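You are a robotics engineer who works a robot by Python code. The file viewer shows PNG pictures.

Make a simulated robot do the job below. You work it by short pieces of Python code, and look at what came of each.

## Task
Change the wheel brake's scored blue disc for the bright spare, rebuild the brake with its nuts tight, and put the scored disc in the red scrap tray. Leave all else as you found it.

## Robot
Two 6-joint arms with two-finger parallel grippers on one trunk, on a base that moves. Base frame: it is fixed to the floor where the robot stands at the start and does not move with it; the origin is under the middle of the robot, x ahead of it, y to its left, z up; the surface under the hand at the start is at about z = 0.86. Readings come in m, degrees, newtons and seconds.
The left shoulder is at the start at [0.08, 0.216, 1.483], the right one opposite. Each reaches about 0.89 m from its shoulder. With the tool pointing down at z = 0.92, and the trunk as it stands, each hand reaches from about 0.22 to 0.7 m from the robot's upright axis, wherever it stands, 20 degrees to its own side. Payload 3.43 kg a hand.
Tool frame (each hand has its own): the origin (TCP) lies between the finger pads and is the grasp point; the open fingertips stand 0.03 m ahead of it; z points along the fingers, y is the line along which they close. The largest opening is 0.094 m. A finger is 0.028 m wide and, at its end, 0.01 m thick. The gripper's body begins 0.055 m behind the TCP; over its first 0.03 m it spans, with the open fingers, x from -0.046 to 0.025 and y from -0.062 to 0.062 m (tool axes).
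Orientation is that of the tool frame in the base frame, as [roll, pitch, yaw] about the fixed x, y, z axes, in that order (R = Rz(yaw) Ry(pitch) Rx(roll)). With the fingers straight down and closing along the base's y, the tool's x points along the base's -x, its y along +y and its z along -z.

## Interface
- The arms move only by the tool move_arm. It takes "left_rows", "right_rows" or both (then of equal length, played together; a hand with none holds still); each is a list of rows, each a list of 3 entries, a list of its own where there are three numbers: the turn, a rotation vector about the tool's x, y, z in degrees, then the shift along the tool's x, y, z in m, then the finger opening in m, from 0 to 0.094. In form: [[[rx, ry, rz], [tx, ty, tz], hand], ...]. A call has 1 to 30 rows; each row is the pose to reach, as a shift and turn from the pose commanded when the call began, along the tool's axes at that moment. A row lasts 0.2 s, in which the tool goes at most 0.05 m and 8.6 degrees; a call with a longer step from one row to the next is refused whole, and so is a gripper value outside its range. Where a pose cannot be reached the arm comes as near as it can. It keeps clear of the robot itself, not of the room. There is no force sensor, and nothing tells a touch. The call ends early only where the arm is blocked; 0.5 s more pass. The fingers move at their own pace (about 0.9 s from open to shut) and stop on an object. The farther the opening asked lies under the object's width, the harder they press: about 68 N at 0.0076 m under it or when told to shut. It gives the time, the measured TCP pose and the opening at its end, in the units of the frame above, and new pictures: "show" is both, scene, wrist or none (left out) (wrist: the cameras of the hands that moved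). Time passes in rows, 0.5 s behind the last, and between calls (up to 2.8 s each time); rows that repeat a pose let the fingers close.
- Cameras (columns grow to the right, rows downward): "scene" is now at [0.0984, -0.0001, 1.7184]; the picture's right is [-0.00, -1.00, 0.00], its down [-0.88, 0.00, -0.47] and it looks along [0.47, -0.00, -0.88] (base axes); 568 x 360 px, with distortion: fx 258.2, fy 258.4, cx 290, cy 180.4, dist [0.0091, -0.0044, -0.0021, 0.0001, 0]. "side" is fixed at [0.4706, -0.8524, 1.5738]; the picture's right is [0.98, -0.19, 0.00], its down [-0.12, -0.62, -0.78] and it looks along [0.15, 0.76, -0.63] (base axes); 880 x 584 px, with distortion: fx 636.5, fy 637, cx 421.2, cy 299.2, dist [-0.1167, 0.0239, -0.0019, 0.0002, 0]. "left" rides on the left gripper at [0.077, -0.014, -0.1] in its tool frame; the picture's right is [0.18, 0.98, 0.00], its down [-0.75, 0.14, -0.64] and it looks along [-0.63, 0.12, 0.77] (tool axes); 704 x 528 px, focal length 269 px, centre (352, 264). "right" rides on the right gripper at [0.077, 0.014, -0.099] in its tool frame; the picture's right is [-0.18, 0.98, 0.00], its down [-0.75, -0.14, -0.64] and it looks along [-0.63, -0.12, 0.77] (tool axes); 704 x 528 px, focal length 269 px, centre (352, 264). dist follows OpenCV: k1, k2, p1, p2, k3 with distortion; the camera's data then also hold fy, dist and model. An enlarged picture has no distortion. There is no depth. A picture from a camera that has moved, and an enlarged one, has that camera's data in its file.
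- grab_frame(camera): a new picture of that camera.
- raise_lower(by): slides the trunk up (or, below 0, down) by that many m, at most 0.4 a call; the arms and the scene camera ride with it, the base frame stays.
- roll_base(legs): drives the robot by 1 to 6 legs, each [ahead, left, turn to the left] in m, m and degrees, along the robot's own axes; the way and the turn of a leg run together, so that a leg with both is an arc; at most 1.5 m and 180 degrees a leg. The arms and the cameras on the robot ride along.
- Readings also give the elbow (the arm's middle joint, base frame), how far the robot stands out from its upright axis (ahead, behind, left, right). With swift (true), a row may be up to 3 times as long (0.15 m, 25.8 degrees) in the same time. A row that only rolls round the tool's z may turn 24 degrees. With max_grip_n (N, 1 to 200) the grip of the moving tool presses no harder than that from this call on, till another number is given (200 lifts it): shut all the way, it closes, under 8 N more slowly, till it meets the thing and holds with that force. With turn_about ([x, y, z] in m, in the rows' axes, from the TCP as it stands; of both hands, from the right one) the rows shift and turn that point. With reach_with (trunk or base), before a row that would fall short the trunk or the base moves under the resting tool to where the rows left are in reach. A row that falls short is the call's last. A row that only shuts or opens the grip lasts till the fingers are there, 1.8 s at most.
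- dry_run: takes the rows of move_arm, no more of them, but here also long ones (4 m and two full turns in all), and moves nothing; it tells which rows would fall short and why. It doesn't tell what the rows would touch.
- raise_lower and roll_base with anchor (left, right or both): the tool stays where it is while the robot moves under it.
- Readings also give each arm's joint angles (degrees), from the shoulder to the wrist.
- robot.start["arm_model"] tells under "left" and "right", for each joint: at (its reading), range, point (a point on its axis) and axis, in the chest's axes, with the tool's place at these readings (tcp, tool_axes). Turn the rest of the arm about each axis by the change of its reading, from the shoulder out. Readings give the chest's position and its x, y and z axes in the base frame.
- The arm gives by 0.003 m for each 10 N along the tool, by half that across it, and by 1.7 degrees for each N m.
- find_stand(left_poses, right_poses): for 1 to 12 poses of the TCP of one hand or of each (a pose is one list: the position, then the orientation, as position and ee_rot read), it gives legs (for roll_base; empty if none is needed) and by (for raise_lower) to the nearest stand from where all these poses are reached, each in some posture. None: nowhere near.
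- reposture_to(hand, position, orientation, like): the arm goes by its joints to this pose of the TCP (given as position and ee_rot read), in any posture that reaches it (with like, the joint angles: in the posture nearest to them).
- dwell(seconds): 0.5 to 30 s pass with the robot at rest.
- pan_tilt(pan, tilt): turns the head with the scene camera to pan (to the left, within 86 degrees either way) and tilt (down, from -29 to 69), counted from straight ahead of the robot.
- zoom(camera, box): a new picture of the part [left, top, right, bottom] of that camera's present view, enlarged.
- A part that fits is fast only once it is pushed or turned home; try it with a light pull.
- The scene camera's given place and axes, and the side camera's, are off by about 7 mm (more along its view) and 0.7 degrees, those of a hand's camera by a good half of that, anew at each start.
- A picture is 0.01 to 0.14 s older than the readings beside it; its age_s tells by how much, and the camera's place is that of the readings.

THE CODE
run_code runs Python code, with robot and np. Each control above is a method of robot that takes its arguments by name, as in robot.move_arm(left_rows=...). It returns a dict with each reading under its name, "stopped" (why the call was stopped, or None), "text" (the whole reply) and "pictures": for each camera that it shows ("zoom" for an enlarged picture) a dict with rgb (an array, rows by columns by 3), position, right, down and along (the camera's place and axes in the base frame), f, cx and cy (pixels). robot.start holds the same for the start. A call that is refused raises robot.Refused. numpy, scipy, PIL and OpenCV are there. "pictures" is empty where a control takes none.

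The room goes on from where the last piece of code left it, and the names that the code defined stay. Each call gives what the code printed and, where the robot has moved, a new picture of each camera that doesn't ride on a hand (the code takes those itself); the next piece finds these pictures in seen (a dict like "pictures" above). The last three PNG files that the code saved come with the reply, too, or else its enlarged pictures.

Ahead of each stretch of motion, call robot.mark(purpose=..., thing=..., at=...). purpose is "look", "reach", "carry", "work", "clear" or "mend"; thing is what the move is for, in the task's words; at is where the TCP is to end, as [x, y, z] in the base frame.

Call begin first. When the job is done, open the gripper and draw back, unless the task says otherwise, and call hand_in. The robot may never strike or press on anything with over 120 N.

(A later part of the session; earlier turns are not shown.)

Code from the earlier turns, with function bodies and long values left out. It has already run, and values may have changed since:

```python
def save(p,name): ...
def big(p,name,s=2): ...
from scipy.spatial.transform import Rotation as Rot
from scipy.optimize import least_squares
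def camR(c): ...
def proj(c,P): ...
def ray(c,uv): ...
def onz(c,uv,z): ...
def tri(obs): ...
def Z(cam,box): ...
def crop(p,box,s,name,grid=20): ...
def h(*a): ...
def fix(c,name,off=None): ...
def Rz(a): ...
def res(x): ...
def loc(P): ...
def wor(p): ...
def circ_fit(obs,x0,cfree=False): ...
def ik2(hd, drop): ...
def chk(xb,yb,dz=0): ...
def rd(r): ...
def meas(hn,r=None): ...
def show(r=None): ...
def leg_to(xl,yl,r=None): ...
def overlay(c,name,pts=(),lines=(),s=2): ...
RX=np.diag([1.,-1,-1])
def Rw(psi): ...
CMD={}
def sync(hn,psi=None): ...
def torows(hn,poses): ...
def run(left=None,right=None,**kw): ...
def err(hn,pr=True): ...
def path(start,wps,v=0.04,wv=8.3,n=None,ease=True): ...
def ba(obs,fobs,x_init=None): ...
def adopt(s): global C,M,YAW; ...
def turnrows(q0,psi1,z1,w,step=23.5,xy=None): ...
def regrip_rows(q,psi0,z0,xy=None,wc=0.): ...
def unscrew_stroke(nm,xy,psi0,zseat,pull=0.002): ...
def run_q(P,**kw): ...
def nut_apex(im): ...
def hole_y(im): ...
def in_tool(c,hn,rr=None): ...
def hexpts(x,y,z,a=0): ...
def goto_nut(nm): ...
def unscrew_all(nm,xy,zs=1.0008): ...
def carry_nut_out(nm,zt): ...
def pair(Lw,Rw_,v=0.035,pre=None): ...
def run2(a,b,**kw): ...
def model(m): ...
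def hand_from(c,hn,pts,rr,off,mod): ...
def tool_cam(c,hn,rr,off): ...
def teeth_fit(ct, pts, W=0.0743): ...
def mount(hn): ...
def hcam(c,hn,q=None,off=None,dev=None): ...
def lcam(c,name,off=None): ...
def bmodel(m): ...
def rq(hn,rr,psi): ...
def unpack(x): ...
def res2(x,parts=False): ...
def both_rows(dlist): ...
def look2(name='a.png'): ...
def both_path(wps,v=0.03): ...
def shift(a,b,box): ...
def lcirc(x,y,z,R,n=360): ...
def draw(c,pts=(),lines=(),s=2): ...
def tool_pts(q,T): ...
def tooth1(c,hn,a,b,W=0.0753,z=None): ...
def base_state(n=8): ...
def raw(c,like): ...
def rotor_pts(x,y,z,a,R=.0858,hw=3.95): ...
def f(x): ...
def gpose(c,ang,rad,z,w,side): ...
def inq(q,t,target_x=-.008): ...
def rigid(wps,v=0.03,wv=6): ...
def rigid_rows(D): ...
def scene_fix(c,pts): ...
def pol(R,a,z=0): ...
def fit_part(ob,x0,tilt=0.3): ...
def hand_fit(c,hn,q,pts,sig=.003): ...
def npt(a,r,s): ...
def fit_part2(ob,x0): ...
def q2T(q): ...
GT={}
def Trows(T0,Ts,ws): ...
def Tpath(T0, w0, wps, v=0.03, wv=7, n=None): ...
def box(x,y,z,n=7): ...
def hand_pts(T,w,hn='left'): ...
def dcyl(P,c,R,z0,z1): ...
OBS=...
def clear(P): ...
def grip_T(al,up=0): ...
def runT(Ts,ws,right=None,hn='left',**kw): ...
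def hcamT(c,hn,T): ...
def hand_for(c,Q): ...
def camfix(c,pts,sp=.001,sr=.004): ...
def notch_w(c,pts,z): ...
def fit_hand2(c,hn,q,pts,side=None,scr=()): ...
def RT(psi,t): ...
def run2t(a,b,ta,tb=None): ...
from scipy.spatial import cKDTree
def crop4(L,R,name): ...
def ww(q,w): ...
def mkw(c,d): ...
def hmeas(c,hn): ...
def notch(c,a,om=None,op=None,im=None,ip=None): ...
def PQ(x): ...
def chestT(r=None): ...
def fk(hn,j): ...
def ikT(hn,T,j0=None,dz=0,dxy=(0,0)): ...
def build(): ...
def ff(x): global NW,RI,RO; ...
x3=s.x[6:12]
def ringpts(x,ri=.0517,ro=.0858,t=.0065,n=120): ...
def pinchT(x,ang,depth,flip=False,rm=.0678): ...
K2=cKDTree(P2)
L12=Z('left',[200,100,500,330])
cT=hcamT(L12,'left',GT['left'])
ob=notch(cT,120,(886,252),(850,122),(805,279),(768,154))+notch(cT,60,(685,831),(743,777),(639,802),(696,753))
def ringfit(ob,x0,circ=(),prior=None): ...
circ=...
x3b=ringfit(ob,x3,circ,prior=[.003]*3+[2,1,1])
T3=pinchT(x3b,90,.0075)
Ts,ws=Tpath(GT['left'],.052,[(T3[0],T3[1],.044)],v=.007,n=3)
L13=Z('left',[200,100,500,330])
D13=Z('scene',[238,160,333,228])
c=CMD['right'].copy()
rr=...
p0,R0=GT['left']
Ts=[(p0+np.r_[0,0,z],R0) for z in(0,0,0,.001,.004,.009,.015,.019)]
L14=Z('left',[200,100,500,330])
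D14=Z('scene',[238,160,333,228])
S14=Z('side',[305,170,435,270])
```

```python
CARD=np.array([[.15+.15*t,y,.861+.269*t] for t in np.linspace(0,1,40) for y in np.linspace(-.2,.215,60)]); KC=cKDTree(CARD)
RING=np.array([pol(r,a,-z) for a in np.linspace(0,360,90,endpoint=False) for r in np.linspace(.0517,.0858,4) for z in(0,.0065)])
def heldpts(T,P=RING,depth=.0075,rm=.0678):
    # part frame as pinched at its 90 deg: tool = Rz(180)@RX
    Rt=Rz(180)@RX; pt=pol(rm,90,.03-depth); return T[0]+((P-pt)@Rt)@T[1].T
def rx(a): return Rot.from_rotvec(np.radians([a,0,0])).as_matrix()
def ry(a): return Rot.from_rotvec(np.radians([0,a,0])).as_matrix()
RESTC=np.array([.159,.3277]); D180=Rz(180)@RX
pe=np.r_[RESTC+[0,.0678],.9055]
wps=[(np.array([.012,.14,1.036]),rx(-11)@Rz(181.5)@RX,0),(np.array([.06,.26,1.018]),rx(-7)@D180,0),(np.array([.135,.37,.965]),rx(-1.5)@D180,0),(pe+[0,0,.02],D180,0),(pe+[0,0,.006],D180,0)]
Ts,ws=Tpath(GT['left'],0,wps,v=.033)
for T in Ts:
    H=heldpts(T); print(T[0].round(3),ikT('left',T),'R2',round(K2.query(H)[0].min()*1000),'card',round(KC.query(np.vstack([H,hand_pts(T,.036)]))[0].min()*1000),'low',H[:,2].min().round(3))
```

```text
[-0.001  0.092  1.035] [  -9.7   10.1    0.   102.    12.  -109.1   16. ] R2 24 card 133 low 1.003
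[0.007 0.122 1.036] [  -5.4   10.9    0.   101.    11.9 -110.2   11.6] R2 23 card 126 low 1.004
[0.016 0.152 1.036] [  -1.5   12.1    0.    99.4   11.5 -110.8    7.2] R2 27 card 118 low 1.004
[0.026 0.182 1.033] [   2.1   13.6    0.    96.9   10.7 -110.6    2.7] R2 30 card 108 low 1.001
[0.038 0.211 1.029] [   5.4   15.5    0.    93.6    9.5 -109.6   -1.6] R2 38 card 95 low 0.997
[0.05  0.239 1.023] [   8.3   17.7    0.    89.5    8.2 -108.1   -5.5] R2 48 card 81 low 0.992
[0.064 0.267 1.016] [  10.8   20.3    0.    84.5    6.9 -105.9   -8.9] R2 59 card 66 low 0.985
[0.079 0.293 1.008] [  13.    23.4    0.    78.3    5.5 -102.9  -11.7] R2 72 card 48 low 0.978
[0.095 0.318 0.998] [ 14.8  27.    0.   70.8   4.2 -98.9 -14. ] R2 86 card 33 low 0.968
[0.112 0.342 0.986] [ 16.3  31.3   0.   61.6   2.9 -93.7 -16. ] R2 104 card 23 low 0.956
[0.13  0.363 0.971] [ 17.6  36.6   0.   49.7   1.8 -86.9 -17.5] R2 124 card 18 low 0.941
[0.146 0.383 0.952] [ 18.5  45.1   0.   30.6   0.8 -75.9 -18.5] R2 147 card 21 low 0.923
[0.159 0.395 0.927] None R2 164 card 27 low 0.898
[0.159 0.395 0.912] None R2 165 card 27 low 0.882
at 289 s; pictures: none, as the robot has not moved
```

```python
for psi in(240,255,270):
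    pe=np.r_[RESTC+pol(.0678,psi-90)[:2],.9055]; print(psi,pe,ikT('left',(pe,Rz(psi)@RX)))
def ringT(c,psi,z,tilt=None):
    R=Rz(psi)@RX; p=pol(.0678,psi-90)
    if tilt is not None: R=tilt@R; p=tilt@p
    return np.r_[c[0],c[1],z]+p,R
PS=270
wps=[ringT((.005,.07),186,1.049,rx(-11))+(0,),ringT((.05,.19),215,1.03,rx(-7))+(0,),ringT((.125,.305),255,.97,rx(-1.5))+(0,),ringT(RESTC,PS,.9255)+(0,),ringT(RESTC,PS,.9105)+(0,)]
Ts,ws=Tpath(GT['left'],0,wps,v=.03,wv=8)
for T in Ts:
    H=heldpts(T); print(T[0].round(3),ikT('left',T),'R2',round(K2.query(H)[0].min()*1000),'card',round(KC.query(np.vstack([H,hand_pts(T,.036)]))[0].min()*1000),'low',H[:,2].min().round(3))
print(robot.dry_run(left_rows=Trows(GT['left'],Ts,ws))['text'])
```

```text
240 [0.1003 0.3616 0.9055] [ 17.6  33.1   0.   43.8   0.  -76.9  42.5]
255 [0.0935 0.3452 0.9055] [ 16.1  30.1   0.   49.    0.  -79.1  59. ]
270 [0.0912 0.3277 0.9055] [ 14.3  28.5   0.   51.8   0.  -80.2  75.9]
[-0.004  0.091  1.035] [  -9.8    9.6    0.   102.6   12.  -109.2   16.6] R2 23 card 135 low 1.003
[-0.003  0.121  1.036] [  -5.8    9.4    0.   103.    11.9 -110.6   14.8] R2 23 card 132 low 1.004
[-0.001  0.15   1.036] [  -1.9    9.6    0.   102.8   11.5 -111.7   14.2] R2 26 card 126 low 1.004
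[0.001 0.179 1.034] [   1.8    9.9    0.   102.1   10.6 -112.1   16.4] R2 29 card 116 low 1.002
[0.005 0.207 1.03 ] [   5.1   10.5    0.   100.8    9.4 -111.9   20.3] R2 39 card 103 low 0.998
[0.008 0.231 1.026] [   7.8   11.2    0.    99.2    8.2 -111.3   24.9] R2 50 card 90 low 0.994
[0.013 0.252 1.022] [  10.    12.1    0.    97.2    7.  -110.2   30. ] R2 61 card 76 low 0.989
[0.02  0.272 1.015] [  12.    13.3    0.    94.3    5.7 -108.5   35.2] R2 72 card 60 low 0.982
[0.028 0.29  1.005] [  13.5   14.9    0.    90.6    4.4 -106.2   40.9] R2 86 card 47 low 0.973
[0.038 0.306 0.994] [  14.7   16.7    0.    86.     3.2 -103.4   47.1] R2 101 card 37 low 0.963
[0.05  0.317 0.981] [  15.2   18.7    0.    80.7    2.2 -100.    54. ] R2 118 card 30 low 0.95
[0.062 0.323 0.967] [ 15.2  20.9   0.   74.8   1.3 -96.1  61.6] R2 133 card 26 low 0.936
[0.078 0.326 0.95 ] [ 14.7  24.    0.   67.3   0.6 -91.3  69.8] R2 150 card 25 low 0.921
[0.091 0.328 0.925] [ 14.3  27.3   0.   57.3   0.  -84.6  75.9] R2 164 card 27 low 0.896
[0.091 0.328 0.91 ] [ 14.3  28.1   0.   53.3   0.  -81.4  75.9] R2 166 card 27 low 0.882
every row is in reach
at 289 s; pictures: scene, side
```

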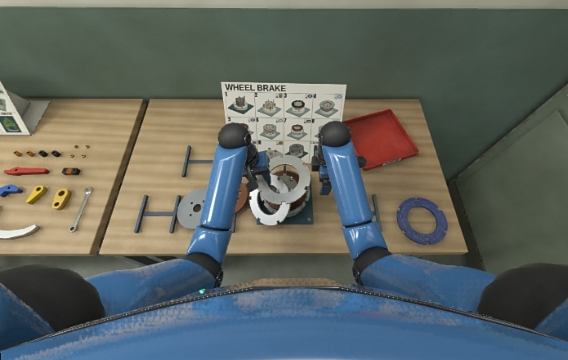

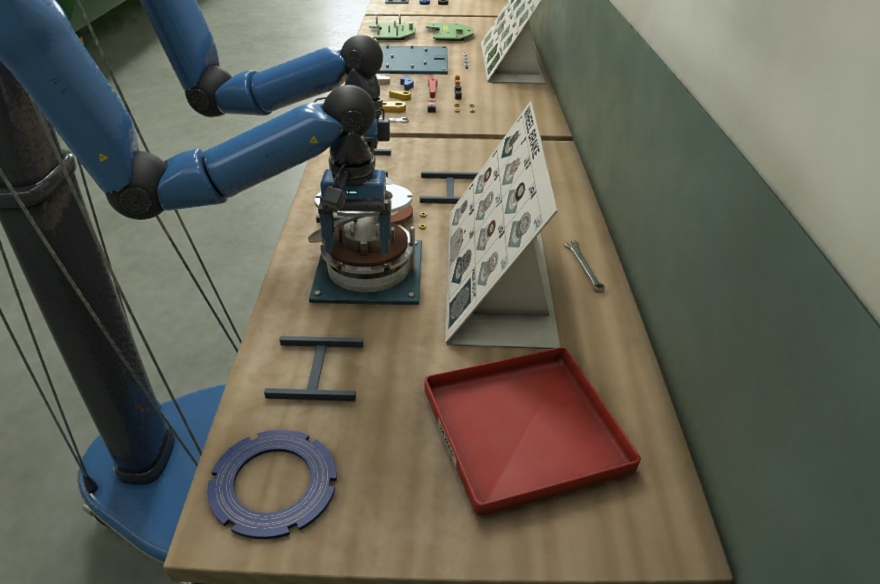

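```python
Te=ringT(RESTC,PS,.9045)
robot.mark(purpose='mend',thing='upper rotor: park it on the free rest',at=wor(Te[0]).ravel().tolist())
runT(Ts+[ringT(RESTC,PS,.9065),Te],ws+[0,0])
L15=Z('left',[200,100,500,330]); save(L15,'b.png'); print(shift(L13,L15,[370,70,440,175]))
D15=Z('scene',[165,135,335,245]); big(D15,'a.png')
S15=Z('side',[340,140,500,246]); save(S15,'c.png')
```

```text
left err [0.9 3.1 0.8] [-0.6  -0.4   0.39] w 0.0355 [14.8, 28.6, 0.0, 51.6, 0.7, -79.9, 75.6] 292.3 [-0.833, 0.007]
[-0.91  0.13  0.85]
at 292 s; pictures: scene, side, b.png, a.png, c.png
```

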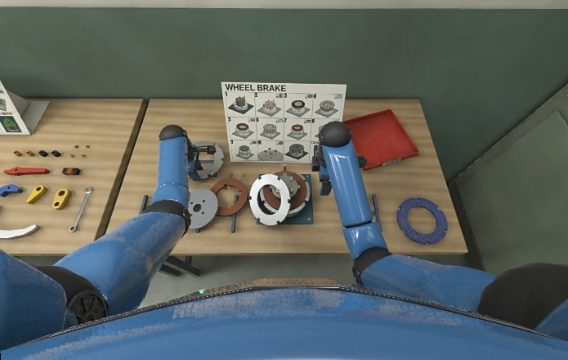

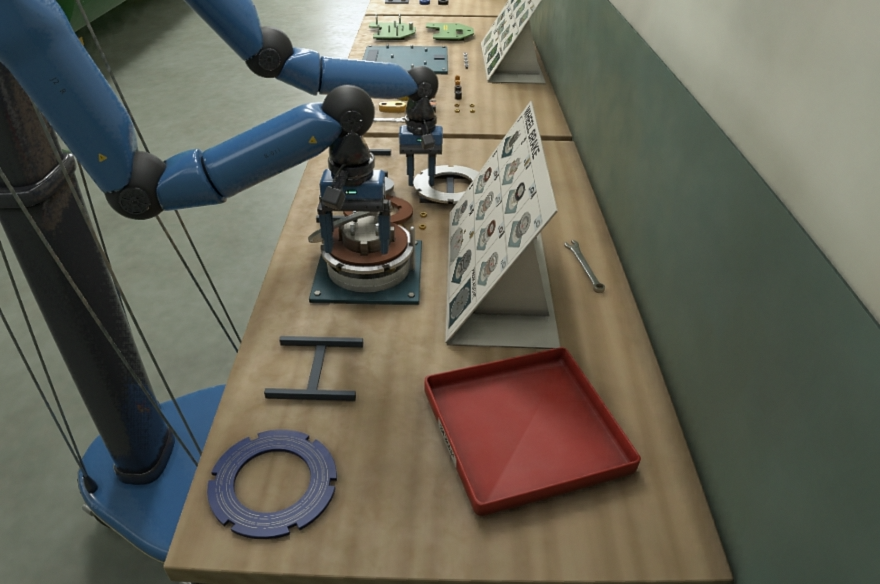

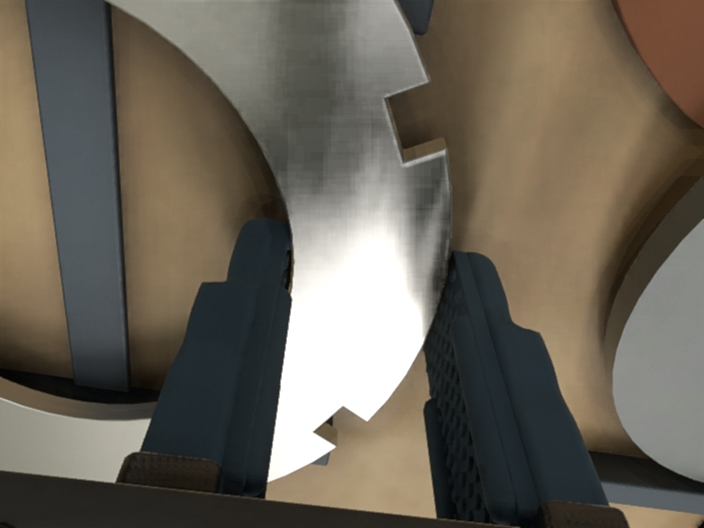

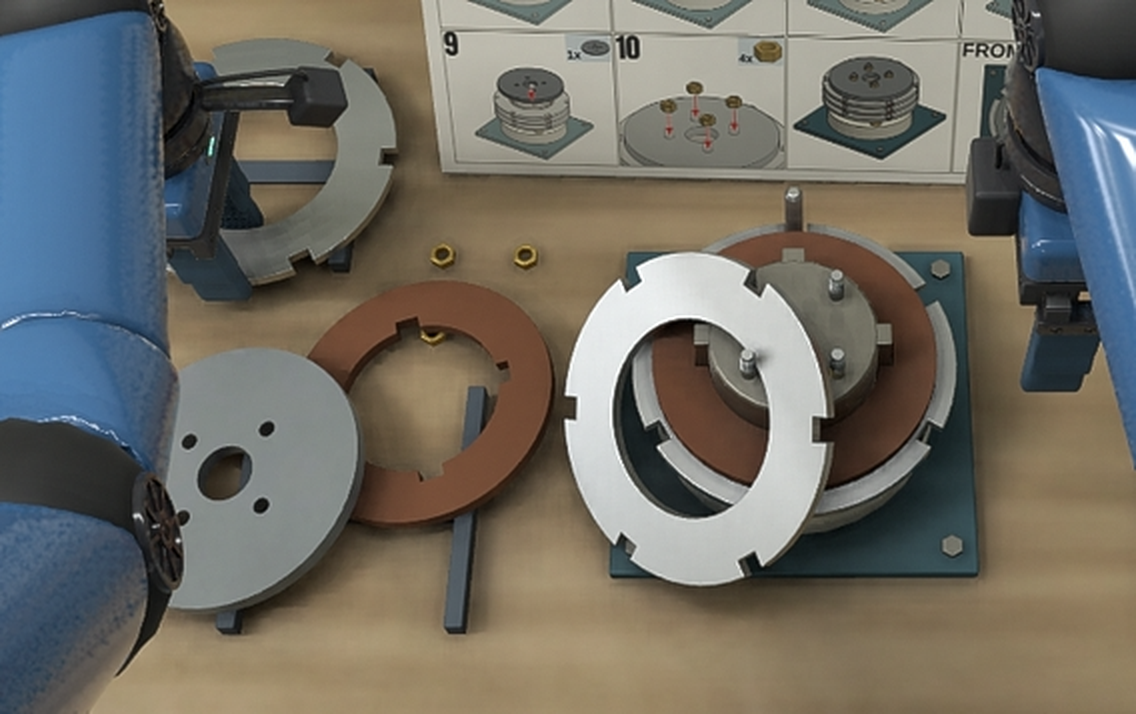

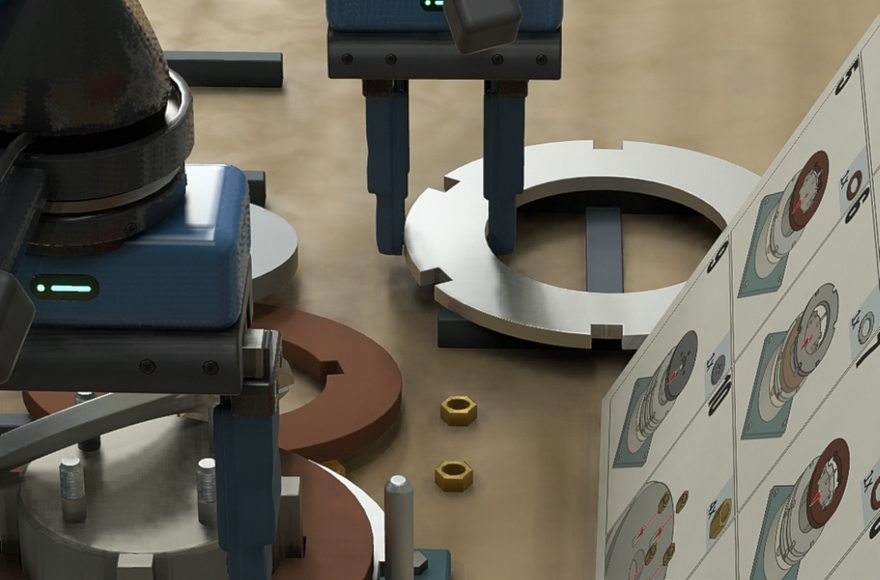

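```python
D16=Z('scene',[238,165,328,230]); big(D16,'a.png')
D17=Z('scene',[175,168,265,238]); big(D17,'b.png')
R16=Z('right',[200,170,500,345]); big(R16,'c.png')
S16=Z('side',[295,190,425,280])
```

```text
at 292 s; pictures: a.png, b.png, c.png
```

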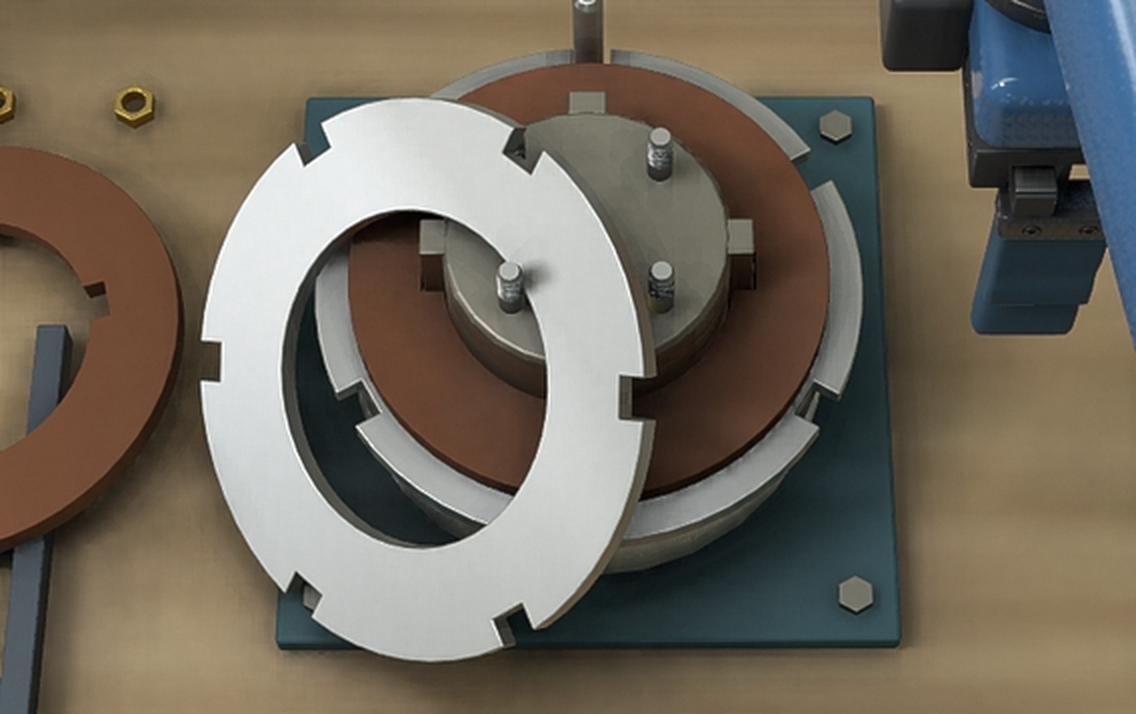

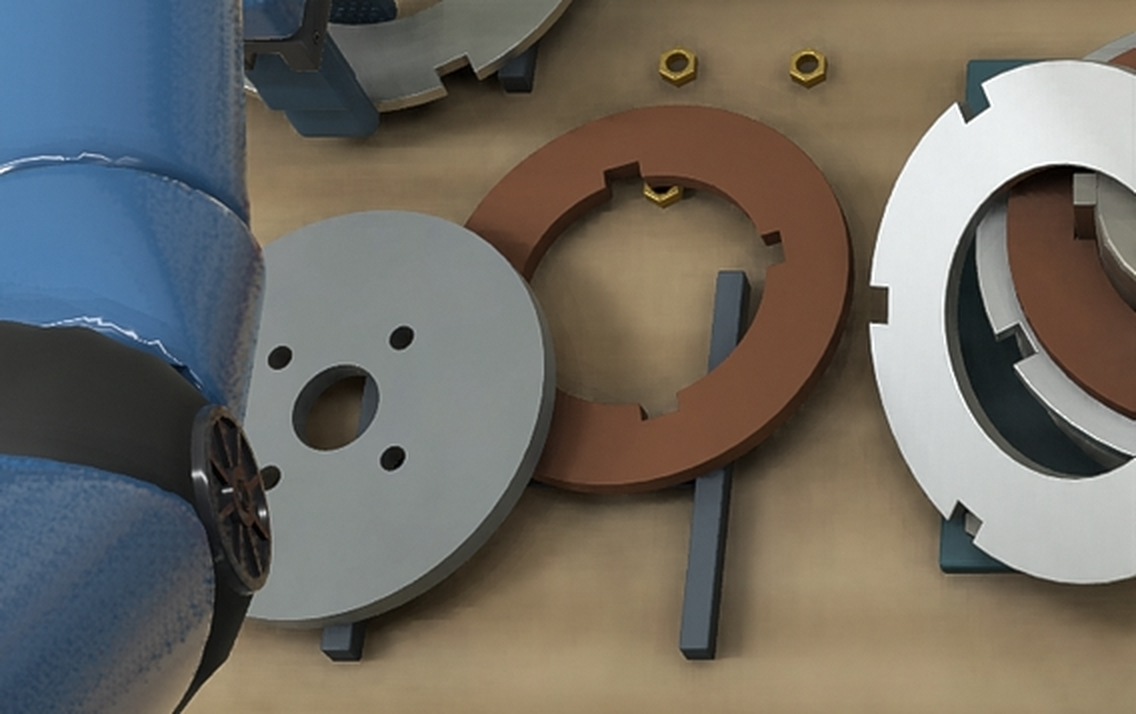

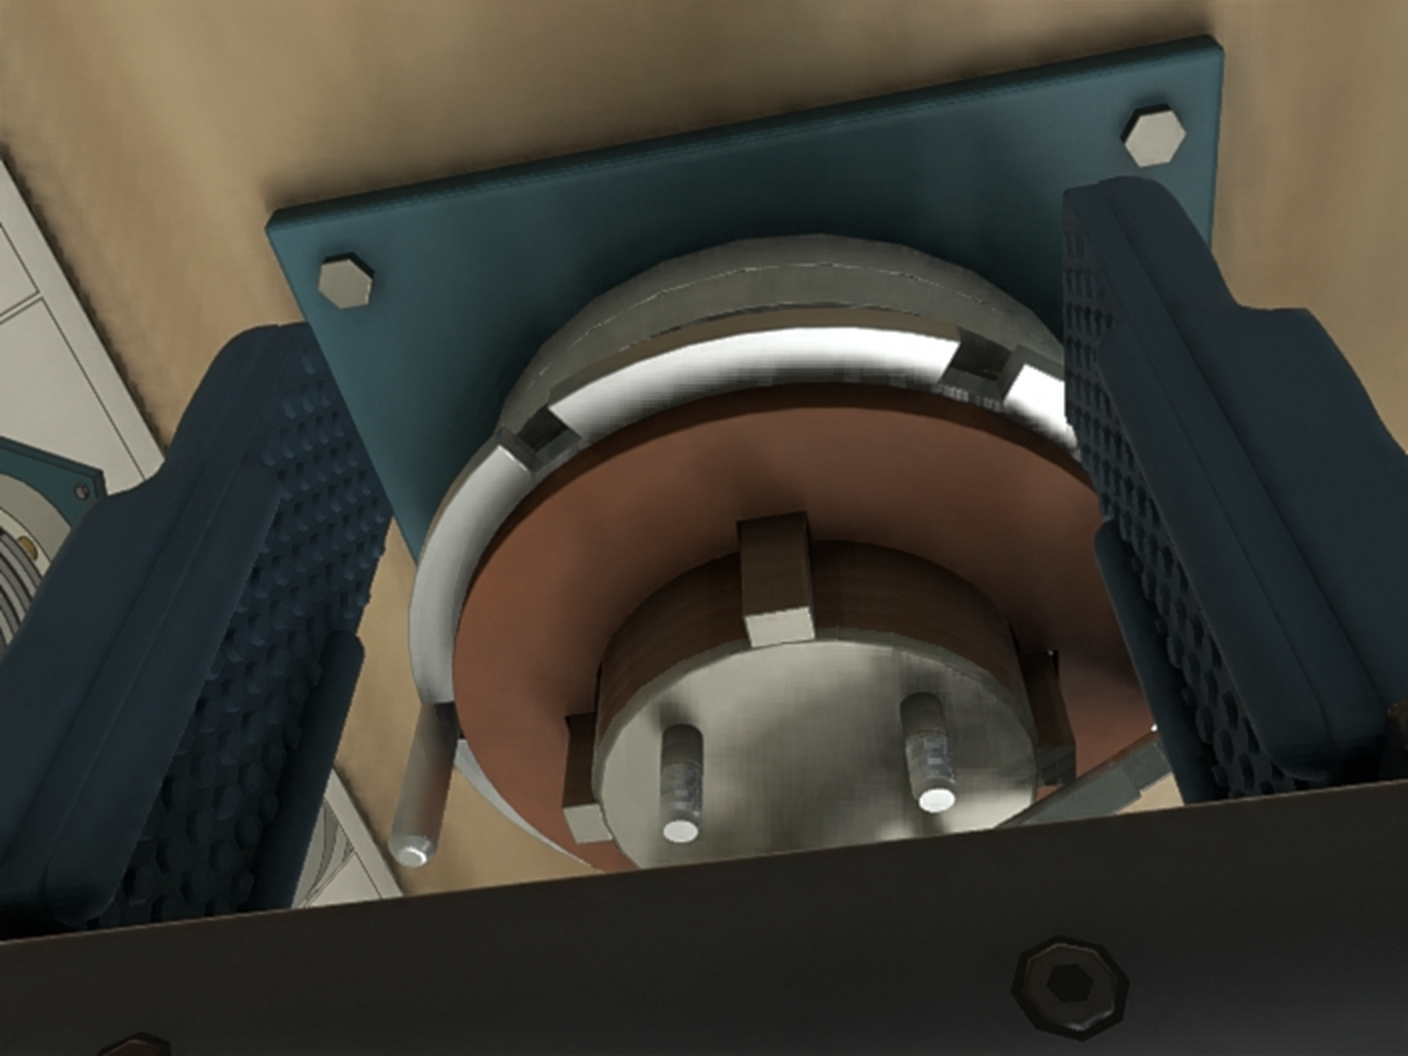

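```python
cD=scene_fix(D16,[('sFR',h(660,136)),('sNR',h(662,271)),('sNL',h(510,271)),('bFR',h(836,125)),('bNR',h(856,593))])
ob=notch(cD,0,(321,123),(293,142),(330,147),(305,166))+notch(cD,60,(203,343),(201,380),(221,343),(219,380))+notch(cD,120,(284,591),(313,616),(297,572),(322,596))+notch(cD,180,(503,646),(535,629),(493,618),(522,603))+notch(cD,240,(644,420),(643,377),(620,419),(620,376))+notch(cD,300,(542,150),(515,128),(531,174),(504,151))
x2=ringfit(ob,[-.04,.055,.945,20,-25,-20])
p,Q=PQ(x2); print('normal',Q[:,2],'tilt',np.degrees(np.arccos(Q[2,2])).round(1))
OBS['hub']=((0,0),.0435,.87,.96)
for i,a in enumerate((0,90,180,270)): OBS['rib%d'%i]=(tuple(pol(.046,a)[:2]),.0072,.93,.96)
OBS['plate']=((0,0),.145,.86,.871)
print('ring',clear(ringpts(x2)))
for a in range(0,360,30):
    T=pinchT(x2,a,.006); print(a,(p+Q@pol(.0858,a)).round(3),T[0].round(3),clear(hand_pts(T,.048)),ikT('left',T),ikT('left',pinchT(x2,a,.006,True)))
```

```text
scene shift [-0.4 -0.1  0.5] [ 0.8  0.9 -0.3 -0.4 -0.8 -0.   0.5 -0.7 -0.1  0.2 -0.3 -0.1  0.3]
mm [-39.2  54.3 941.7] deg [ 19.67 -35.35 -24.5 ] res [-0.   0.1  0.5  0.2  0.5 -0.1 -0.6 -0.  -0.7 -1.1 -0.1 -0.1  0.  -0.3  0.7  0.8  0.8  0.9 -0.6  0.4 -0.4 -0.4  0.2 -0.5  0.4 -0.3 -0.6 -0.1 -0.   0.8  0.4
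 -0.1 -0.4  0.3  0.6  0.1 -0.4 -0.3  0.  -0.4  0.7 -0.1 -0.4 -0.1  0.2  0.  -0.9  0.5]
normal [-0.3886  0.5607  0.7312] tilt 43.0
ring [('stud2', np.float64(-1.6)), ('spare', np.float64(1.9)), ('rib1', np.float64(2.8))]
0 [0.038 0.088 0.957] [0.013 0.094 0.971] [('S1', np.float64(-0.5)), ('rib1', np.float64(1.7)), ('spare', np.float64(8.6))] [  1.3  -2.8   0.   96.4  37.  -70.6 -76.8] [  1.3  -2.8   0.   96.4  37.  -70.7 103.2]
30 [0.02  0.115 0.927] [-0.002  0.116  0.947] [('spare', np.float64(-2.7)), ('S1', np.float64(-0.8)), ('house', np.float64(5.8))] [  5.   -4.6   0.   93.9  39.1 -69.6 -52.7] [  5.   -4.6   0.   93.9  39.1 -69.6 127.3]
60 [-0.014  0.125  0.9  ] [-0.029  0.124  0.927] [('spare', np.float64(-3.0)), ('S1', np.float64(4.5)), ('house', np.float64(4.9))] [  7.1  -8.1   0.   93.7  40.6 -68.  -27. ] [  7.1  -8.1   0.   93.7  40.6 -68.  153. ]
90 [-0.055  0.117  0.885] [-0.061  0.117  0.915] [('plate', np.float64(-3.2)), ('spare', np.float64(1.5)), ('table', np.float64(6.8))] [  6.5 -12.8   0.   95.7  41.2 -65.6   1.6] [  6.5 -12.8   0.   95.7  41.2 -65.6 181.6]
120 [-0.092  0.091  0.885] [-0.09   0.097  0.915] [('plate', np.float64(-3.2)), ('spare', np.float64(1.7)), ('bolt', np.float64(3.5))] [  2.4 -17.5   0.   99.5  40.5 -62.3  34.3] [  2.4 -17.4   0.   99.5  40.5 -62.3 214.3]
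150 [-0.114  0.056  0.9  ] [-0.108  0.069  0.927] [('spare', np.float64(-2.3)), ('house', np.float64(5.5)), ('S1', np.float64(5.6))] [ -4.7 -20.5   0.  103.9  37.8 -58.9  71.6] [ -4.7 -20.5   0.  103.9  37.8 -58.9 251.6]
180 [-0.117  0.02   0.927] [-0.11   0.041  0.947] [('spare', np.float64(-1.8)), ('S1', np.float64(-0.6)), ('house', np.float64(6.5))] [-12.1 -20.8   0.  107.9  33.4 -57.7 111.2] [-12.1 -20.8   0.  107.9  33.4 -57.7 -68.8]
210 [-0.098 -0.006  0.957] [-0.095  0.02   0.971] [('S1', np.float64(0.7)), ('spare', np.float64(8.5)), ('rib2', np.float64(11.4))] [-16.3 -18.2   0.  110.3  29.7 -59.8 148.4] [-16.3 -18.2   0.  110.3  29.7 -59.8 -31.6]
240 [-0.064 -0.017  0.983] [-0.068  0.012  0.992] [('hub', np.float64(0.4)), ('rib2', np.float64(7.4)), ('stud2', np.float64(7.7))] [-16.3 -13.8   0.  110.6  28.4 -63.8 181. ] [-16.3 -13.8   0.  110.6  28.4 -63.7   1. ]
270 [-0.023 -0.008  0.998] [-0.036  0.018  1.004] [('stud2', np.float64(-1.9)), ('hub', np.float64(-1.1)), ('rib2', np.float64(8.0))] [-13.3  -9.1   0.  108.5  29.5 -67.5 209.6] [-13.3  -9.1   0.  108.6  29.5 -67.5  29.6]
300 [0.014 0.017 0.998] [-0.007  0.038  1.004] [('stud2', np.float64(-2.6)), ('rib1', np.float64(-1.7)), ('hub', np.float64(-1.2))] [ -8.7  -5.3   0.  104.8  31.7 -70.  235.4] [ -8.7  -5.3   0.  104.8  31.7 -70.   55.4]
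330 [0.036 0.052 0.983] [0.011 0.066 0.992] [('rib1', np.float64(-3.0)), ('hub', np.float64(-0.3)), ('S1', np.float64(11.9))] [ -3.5  -3.    0.  100.3  34.4 -70.9 259.6] [ -3.6  -3.    0.  100.4  34.4 -70.9  79.6]
at 292 s; pictures: none, as the robot has not moved
```

```python
OBS.pop('plate'); OBS.pop('S1'); OBS['S1']=((0,0),0.0755,0.9255,0.935)
def dbox(P,c,hs):
    d=np.abs(P-np.array(c))-np.array(hs); return np.where((d>0).any(1),np.linalg.norm(np.maximum(d,0),axis=1),d.max(1)).min()
for i in range(4): OBS.pop('rib%d'%i)
BOX={'plate':((0,0,.866),(.103,.103,.005)),'ribx':((.0003,.0003,.94),(.0513,.0058,.02)),'riby':((.0003,.0003,.94),(.0058,.0513,.02))}
def clear(P,n=3):
    d={k:dcyl(P,*v) for k,v in OBS.items()}; d.update({k:dbox(P,*v) for k,v in BOX.items()}); return [(k,round(float(d[k])*1000,1)) for k in sorted(d,key=d.get)[:n]]
def fing_pts(T,w):
    g=lambda a,b,c:np.array(np.meshgrid(np.linspace(*a,15),np.linspace(*b,5),np.linspace(*c,12))).reshape(3,-1).T
    P=[g((-.014,.014),(s*w/2,s*(w/2+.010)),(.008,.03)) for s in(-1,1)]+[g((-.014,.014),(s*w/2,s*(w/2+.016)),(-.055,.008)) for s in(-1,1)]
    return T[0]+np.vstack(P)@T[1].T
print('ring',clear(ringpts(x2),5))
for a in list(range(90,125,5))+list(range(200,250,4))+list(range(336,372,4)):
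    T=pinchT(x2,a,.006,rm=.0678+.002); print(a,clear(fing_pts(T,.046)))
```

```text
ring [('stud2', -1.6), ('spare', 1.9), ('ribx', 2.6), ('stud0', 3.1), ('riby', 3.2)]
90 [('spare', 4.2), ('table', 6.1), ('house', 9.7)]
95 [('spare', 5.5), ('table', 5.6), ('plate', 6.1)]
100 [('plate', 2.6), ('table', 5.6), ('spare', 6.5)]
105 [('plate', -0.4), ('table', 6.2), ('bolt', 6.9)]
110 [('plate', -2.8), ('bolt', 4.4), ('table', 5.6)]
115 [('plate', -2.5), ('bolt', 3.8), ('table', 5.6)]
120 [('plate', -2.5), ('bolt', 3.7), ('spare', 4.6)]
200 [('S1', 0.4), ('spare', 4.5), ('house', 11.1)]
204 [('S1', 0.8), ('spare', 6.3), ('house', 12.8)]
208 [('S1', 1.0), ('spare', 8.1), ('ribx', 11.9)]
212 [('S1', 1.1), ('ribx', 9.6), ('spare', 10.0)]
216 [('S1', 2.4), ('ribx', 7.1), ('hub', 9.8)]
220 [('S1', 4.3), ('ribx', 5.1), ('hub', 7.6)]
224 [('ribx', 4.5), ('hub', 5.3), ('S1', 6.1)]
228 [('hub', 3.1), ('ribx', 5.1), ('S1', 8.0)]
232 [('hub', 1.0), ('ribx', 5.6), ('S1', 9.8)]
236 [('hub', 0.5), ('ribx', 5.9), ('stud2', 11.4)]
240 [('hub', 0.1), ('ribx', 6.1), ('stud2', 8.8)]
244 [('hub', -0.2), ('ribx', 6.0), ('stud2', 6.2)]
248 [('hub', -0.2), ('stud2', 3.6), ('ribx', 5.6)]
336 [('riby', -2.6), ('hub', 0.3), ('S1', 10.7)]
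340 [('riby', -2.5), ('hub', 0.7), ('S1', 8.9)]
344 [('riby', -1.8), ('hub', 2.8), ('S1', 7.1)]
348 [('riby', -2.5), ('hub', 5.0), ('S1', 5.2)]
352 [('riby', -0.9), ('S1', 3.4), ('hub', 7.2)]
356 [('riby', 1.4), ('S1', 1.5), ('hub', 9.5)]
360 [('S1', 0.4), ('riby', 3.6), ('spare', 9.1)]
364 [('S1', 0.4), ('riby', 5.9), ('spare', 7.3)]
368 [('S1', -0.0), ('spare', 5.4), ('riby', 8.1)]
at 292 s; pictures: none, as the robot has not moved
```

```python
cD2=lcam(D17,'scene'); cD2['position']=cD['position']
# top plate
obT=[(cD2,np.array([sx_*.02255,sy_*.02255,0]),h(*u)) for sx_,sy_,u in[(1,1,(280,357)),(1,-1,(402,338)),(-1,-1,(393,458))]]
cirT=[(cD2,h(*u),.0755,0) for u in[(400,211),(465,228),(523,280),(544,370),(520,470),(440,566),(330,618),(270,241),(320,218)]]+[(cD2,h(*u),.016,0) for u in[(345,365),(379,397),(328,450),(293,417)]]
xT=ringfit(obT,[-.05,.305,.888,10,-8,0],cirT,prior=[.02,.02,.005,20,10,10])
cirS=[(cD2,h(*u),.0755,0) for u in[(680,105),(580,130),(500,190),(780,135),(835,200),(846,280),(815,375),(720,455),(620,484),(560,480)]]+[(cD2,h(*u),.0442,0) for u in[(680,177),(740,205),(560,225),(740,345),(600,404)]]
obS=[(cD2,Rz(0)@np.array([.0525,s*.0066,0]),h(*u)) for s,u in[(1,(604,172)),(-1,(638,161))]]+[(cD2,Rz(180)@np.array([.0525,s*.0066,0]),h(*u)) for s,u in[(-1,(643,421)),(1,(678,410))]]
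xS=ringfit(obS,[.005,.21,.883,15,0,0],cirS,prior=[.02,.02,.004,20,4,4])
KT=cKDTree(ringpts(xT,.016,.0755,.0107)); KS=cKDTree(ringpts(xS,.044,.0755,.0095)); K2=cKDTree(ringpts(x2))
A2=93; T2=pinchT(x2,A2,.0055,rm=.0698); n2=PQ(x2)[1][:,2]
p0,R0=GT['left']
wps=[(p0+[0,0,.022],R0,.05),(np.array([.05,.28,.965]),Rot.from_rotvec(.3*Rot.from_matrix(T2[1]@R0.T).as_rotvec()).as_matrix()@R0,.048),(T2[0]+n2*.06+[0.01,0,.01],Rot.from_rotvec(.9*Rot.from_matrix(T2[1]@R0.T).as_rotvec()).as_matrix()@R0,.046),(T2[0]+n2*.018,T2[1],.046)]
Ts,ws=Tpath(GT['left'],.05,wps,v=.035,wv=8)
for T,w in zip(Ts+[T2],ws+[.046]):
    H=hand_pts(T,w); print(T[0].round(3),ikT('left',T),[round(K.query(H)[0].min()*1000) for K in(K2,KS,KT)],clear(H,2))
```

```text
mm [-47.3 308.8 887.7] deg [ 5.05 -9.67 -0.67] res [-0.1  0.   0.  -0.1  0.4  0.7 -0.7 -0.2  0.7 -0.5  0.4  0.1  0.4 -0.1  0.6 -0.4 -0.5 -0.7 -0.5  0.1  0.2 -0.1 -0.2 -0.2 -0.1]
mm [  0.6 210.2 880.9] deg [15.11 -7.81  2.78] res [ 0.3  0.1  0.6  0.3  0.2  0.5  1.1  0.4  0.4 -0.5 -1.5 -1.  -0.9 -0.5  2.3  0.2 -0.5 -0.6  1.7  1.8 -0.1  2.6  1.8 -0.2  0.  -0.5  0.  -2.   0.7]
[0.091 0.328 0.921] [ 14.3  27.6   0.   56.   -0.  -83.6  75.9] [138, 47, 28] [('table', 29.6), ('spare', 165.1)]
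[0.083 0.318 0.946] [ 14.1  23.1   0.   67.8   1.7 -88.7  72.1] [145, 56, 33] [('table', 53.7), ('spare', 170.9)]
[0.071 0.304 0.957] [ 14.   18.2   0.   77.    4.6 -89.8  66.4] [144, 57, 35] [('table', 62.1), ('spare', 169.1)]
[0.058 0.289 0.964] [ 14.   13.7   0.   84.1   7.7 -89.5  60.6] [140, 58, 35] [('table', 66.1), ('spare', 165.4)]
[0.042 0.272 0.965] [ 14.    9.1   0.   89.8  11.2 -88.1  54.8] [135, 55, 32] [('table', 65.8), ('S1', 158.4)]
[0.021 0.254 0.966] [ 14.    4.    0.   95.5  14.9 -86.5  48.7] [112, 51, 28] [('table', 64.7), ('plate', 141.4)]
[-0.004  0.234  0.966] [ 14.   -1.5   0.  100.8  18.8 -84.7  42.4] [86, 47, 26] [('table', 63.9), ('spare', 115.8)]
[-0.029  0.214  0.967] [ 13.9  -6.7   0.  105.1  22.9 -82.6  35.7] [68, 41, 24] [('table', 63.3), ('spare', 93.2)]
[-0.053  0.193  0.967] [ 13.6 -11.4   0.  108.3  27.1 -80.3  28.7] [64, 36, 33] [('table', 62.5), ('spare', 75.7)]
[-0.071  0.171  0.967] [ 12.9 -15.    0.  110.   31.4 -78.   21.5] [62, 35, 53] [('table', 61.6), ('spare', 63.3)]
[-0.078  0.15   0.967] [ 11.4 -16.5   0.  109.8  35.7 -75.9  14.8] [56, 35, 69] [('spare', 53.0), ('S1', 56.0)]
[-0.075  0.134  0.941] [  9.7 -15.6   0.  103.3  39.5 -71.    7.3] [28, 15, 48] [('spare', 26.6), ('S1', 33.7)]
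[-0.072  0.127  0.926] [  9.  -14.7   0.   99.4  41.2 -68.7   3.8] [13, 12, 35] [('spare', 15.2), ('table', 19.3)]
[-0.065  0.117  0.913] [  6.6 -13.4   0.   95.9  41.3 -65.4   4.2] [3, 11, 30] [('spare', 5.0), ('table', 6.1)]
at 292 s; pictures: none, as the robot has not moved
```

```python
PARK3=(GT['left'][0].copy(),GT['left'][1].copy())
robot.mark(purpose='mend',thing='hooked rotor: take it by its rim',at=wor(T2[0]).ravel().tolist())
runT([GT['left']]+Ts,[.05]+ws)
L18=Z('left',[200,100,500,330]); big(L18,'b.png')
D18=Z('scene',[165,135,335,245]); big(D18,'a.png')
```

```text
left err [ 0.1  0.5 -1.8] [0.03 0.11 0.35] w 0.0459 [9.0, -14.7, 0.0, 99.4, 41.1, -68.5, 4.2] 296.0 [-0.833, 0.007]
at 296 s; pictures: scene, side, b.png, a.png
```

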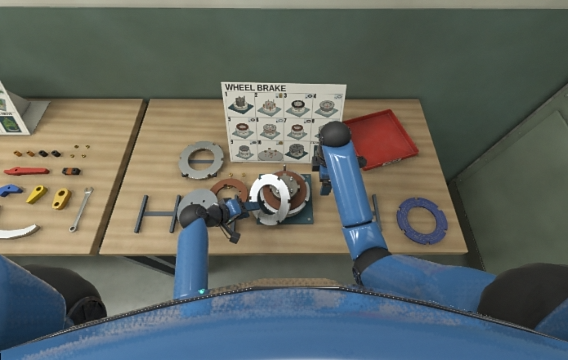

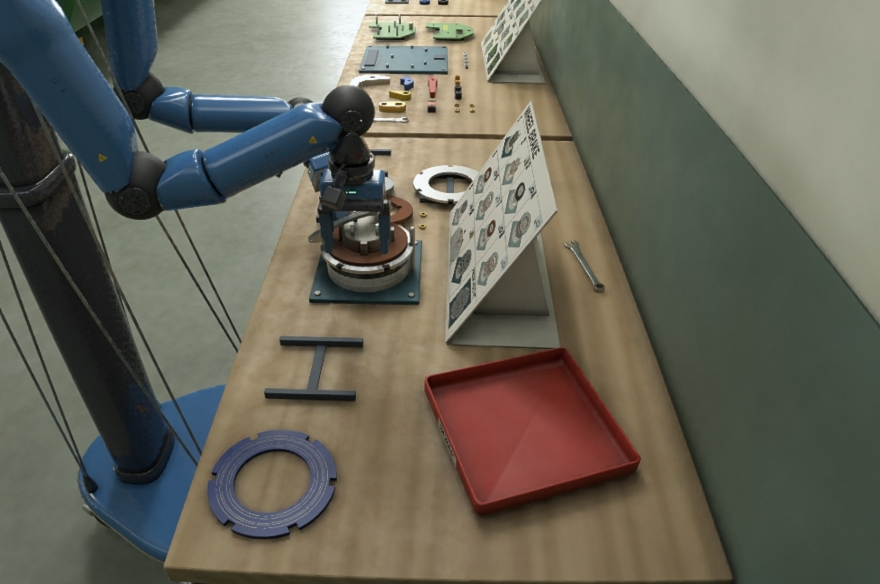

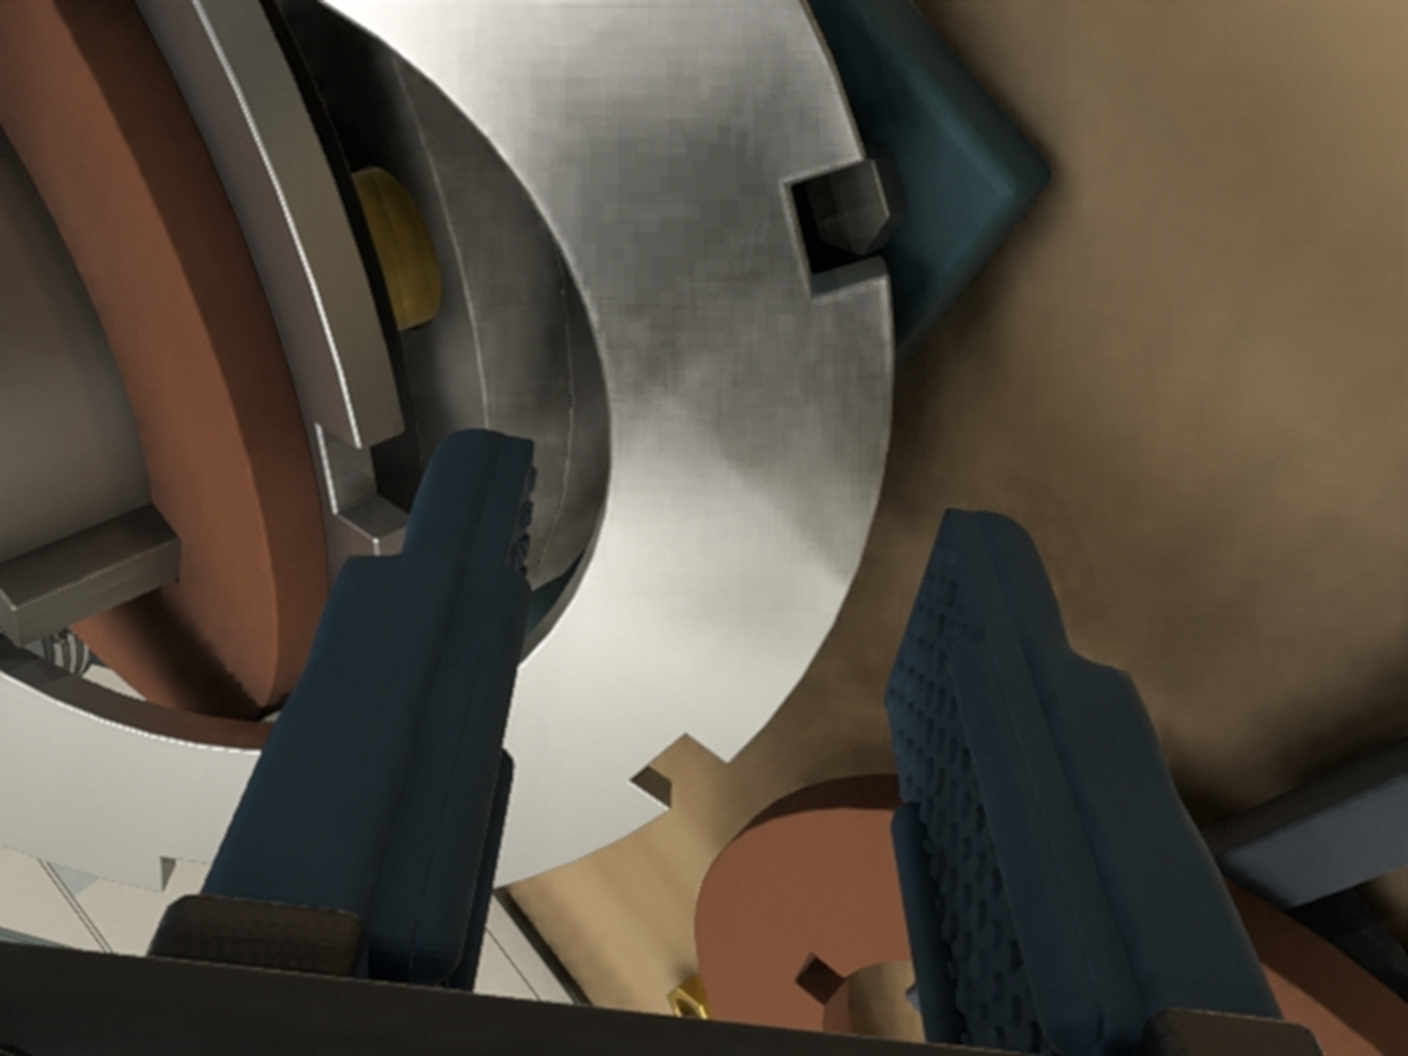

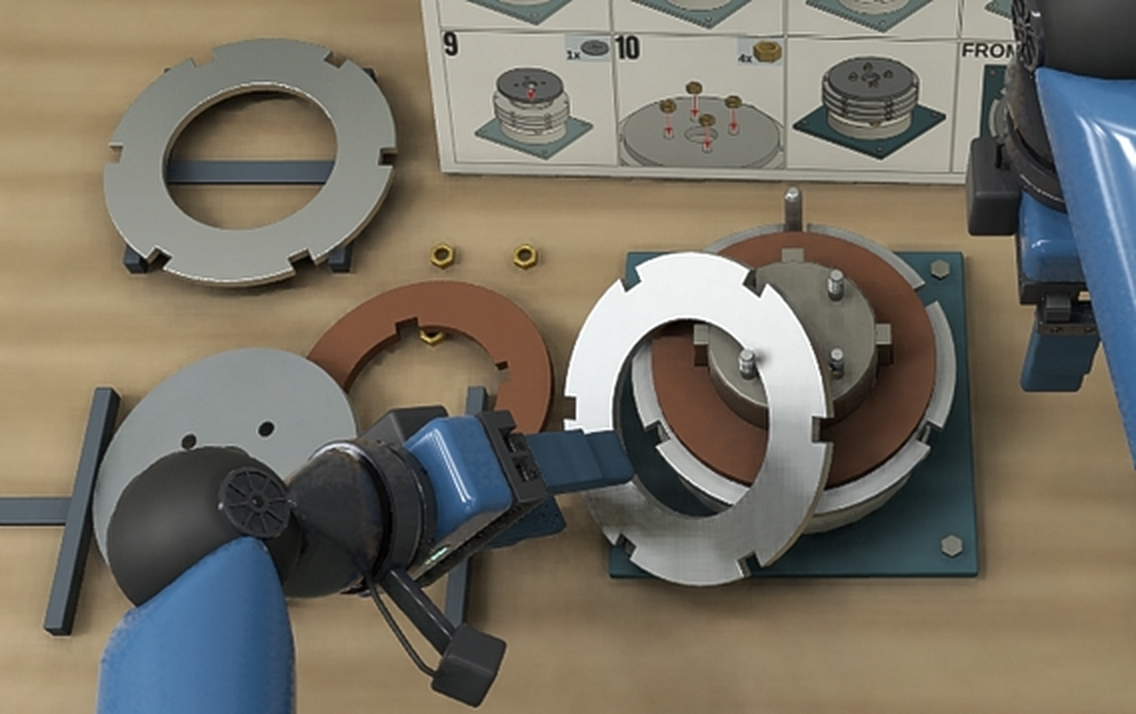

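```python
Tid=(np.array([0,.0678,.0]),Rz(180)@RX)
c13=hcamT(L13,'left',Tid)
ob=notch(c13,120,(892,301),(858,164),(807,328),(768,196))+notch(c13,60,(676,891),(736,840),(625,863),(687,811))
circ=[(c13,h(*u),.0517,0) for u in[(220,8),(440,188),(545,335),(580,480),(100,829),(220,842)]]+[(c13,h(*u),.0858,0) for u in[(903,400),(872,630),(600,935),(820,62)]]
y13=ringfit(ob,[0,0,-.0225,0,0,0],circ,prior=[.003]*3+[2,1,1])
cT=hcamT(L18,'left',GT['left'])
ob=notch(cT,120,(889,275),(863,160),(811,297),(784,183))+notch(cT,60,(669,810),(729,763),(629,780),(686,733))
circ=[(cT,h(*u),.0517,0) for u in[(330,8),(480,133),(565,260),(610,420),(585,570),(100,718),(230,750)]]+[(cT,h(*u),.0858,0) for u in[(893,380),(850,590),(560,870),(830,70)]]
x2b=ringfit(ob,x2,circ,prior=[.003]*3+[1,.5,.5])
T2b=pinchT(x2b,A2,.0055,rm=.0678); print(GT['left'][1].T@(T2b[0]-GT['left'][0]),np.degrees(Rot.from_matrix(GT['left'][1].T@T2b[1]).as_rotvec()))
```

```text
mm [ -2.3  -0.7 -22.4] deg [-0.97  0.13  0.34] res [ 0.2 -2.2  0.9  0.2  0.9 -1.9  1.5  0.1 -0.6  0.1 -0.6  1.2  1.3  0.   0.1  0.6  1.5 -0.6  3.2 -0.5  0.5 -0.1  0.8  1.3  0.3  0.9 -0.8 -0.2  0.  -0.5  0.1
  0.3]
mm [-40.   55.4 938.5] deg [ 19.31 -35.51 -24.43] res [-1.4 -0.3 -0.1 -0.1  1.4 -0.6  1.3  0.3  1.1 -0.2 -0.8  0.9  0.7  0.9  0.2  1.  -0.1  0.2  0.3  0.4 -0.7 -0.1  0.4  1.3  1.2  1.3 -0.3 -0.3  0.4 -1.1 -0.4
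 -0.3  0.1]
[0.0003 0.0011 0.0195] [0.1151 0.1147 0.3111]
at 296 s; pictures: none, as the robot has not moved
```

```python
Ta=pinchT(x2b,A2,.0058,rm=.0692); Tb=pinchT(x2b,A2,.0058,rm=.0680)
Ts,ws=Tpath(GT['left'],.046,[(Ta[0],Ta[1],.045)],v=.007,n=4)
runT(Ts+[Tb,Tb],ws+[.040,0.])
L19=Z('left',[200,100,500,330]); big(L19,'b.png')
D19=Z('scene',[228,165,328,235]); big(D19,'a.png')
```

```text
left err [ 3.4  1.6 -0.8] [-0.15 -0.28  0.61] w 0.0355 [6.8, -13.2, 0.0, 95.2, 41.8, -64.8, 3.6] 297.6 [-0.833, 0.007]
at 298 s; pictures: scene, side, b.png, a.png
```

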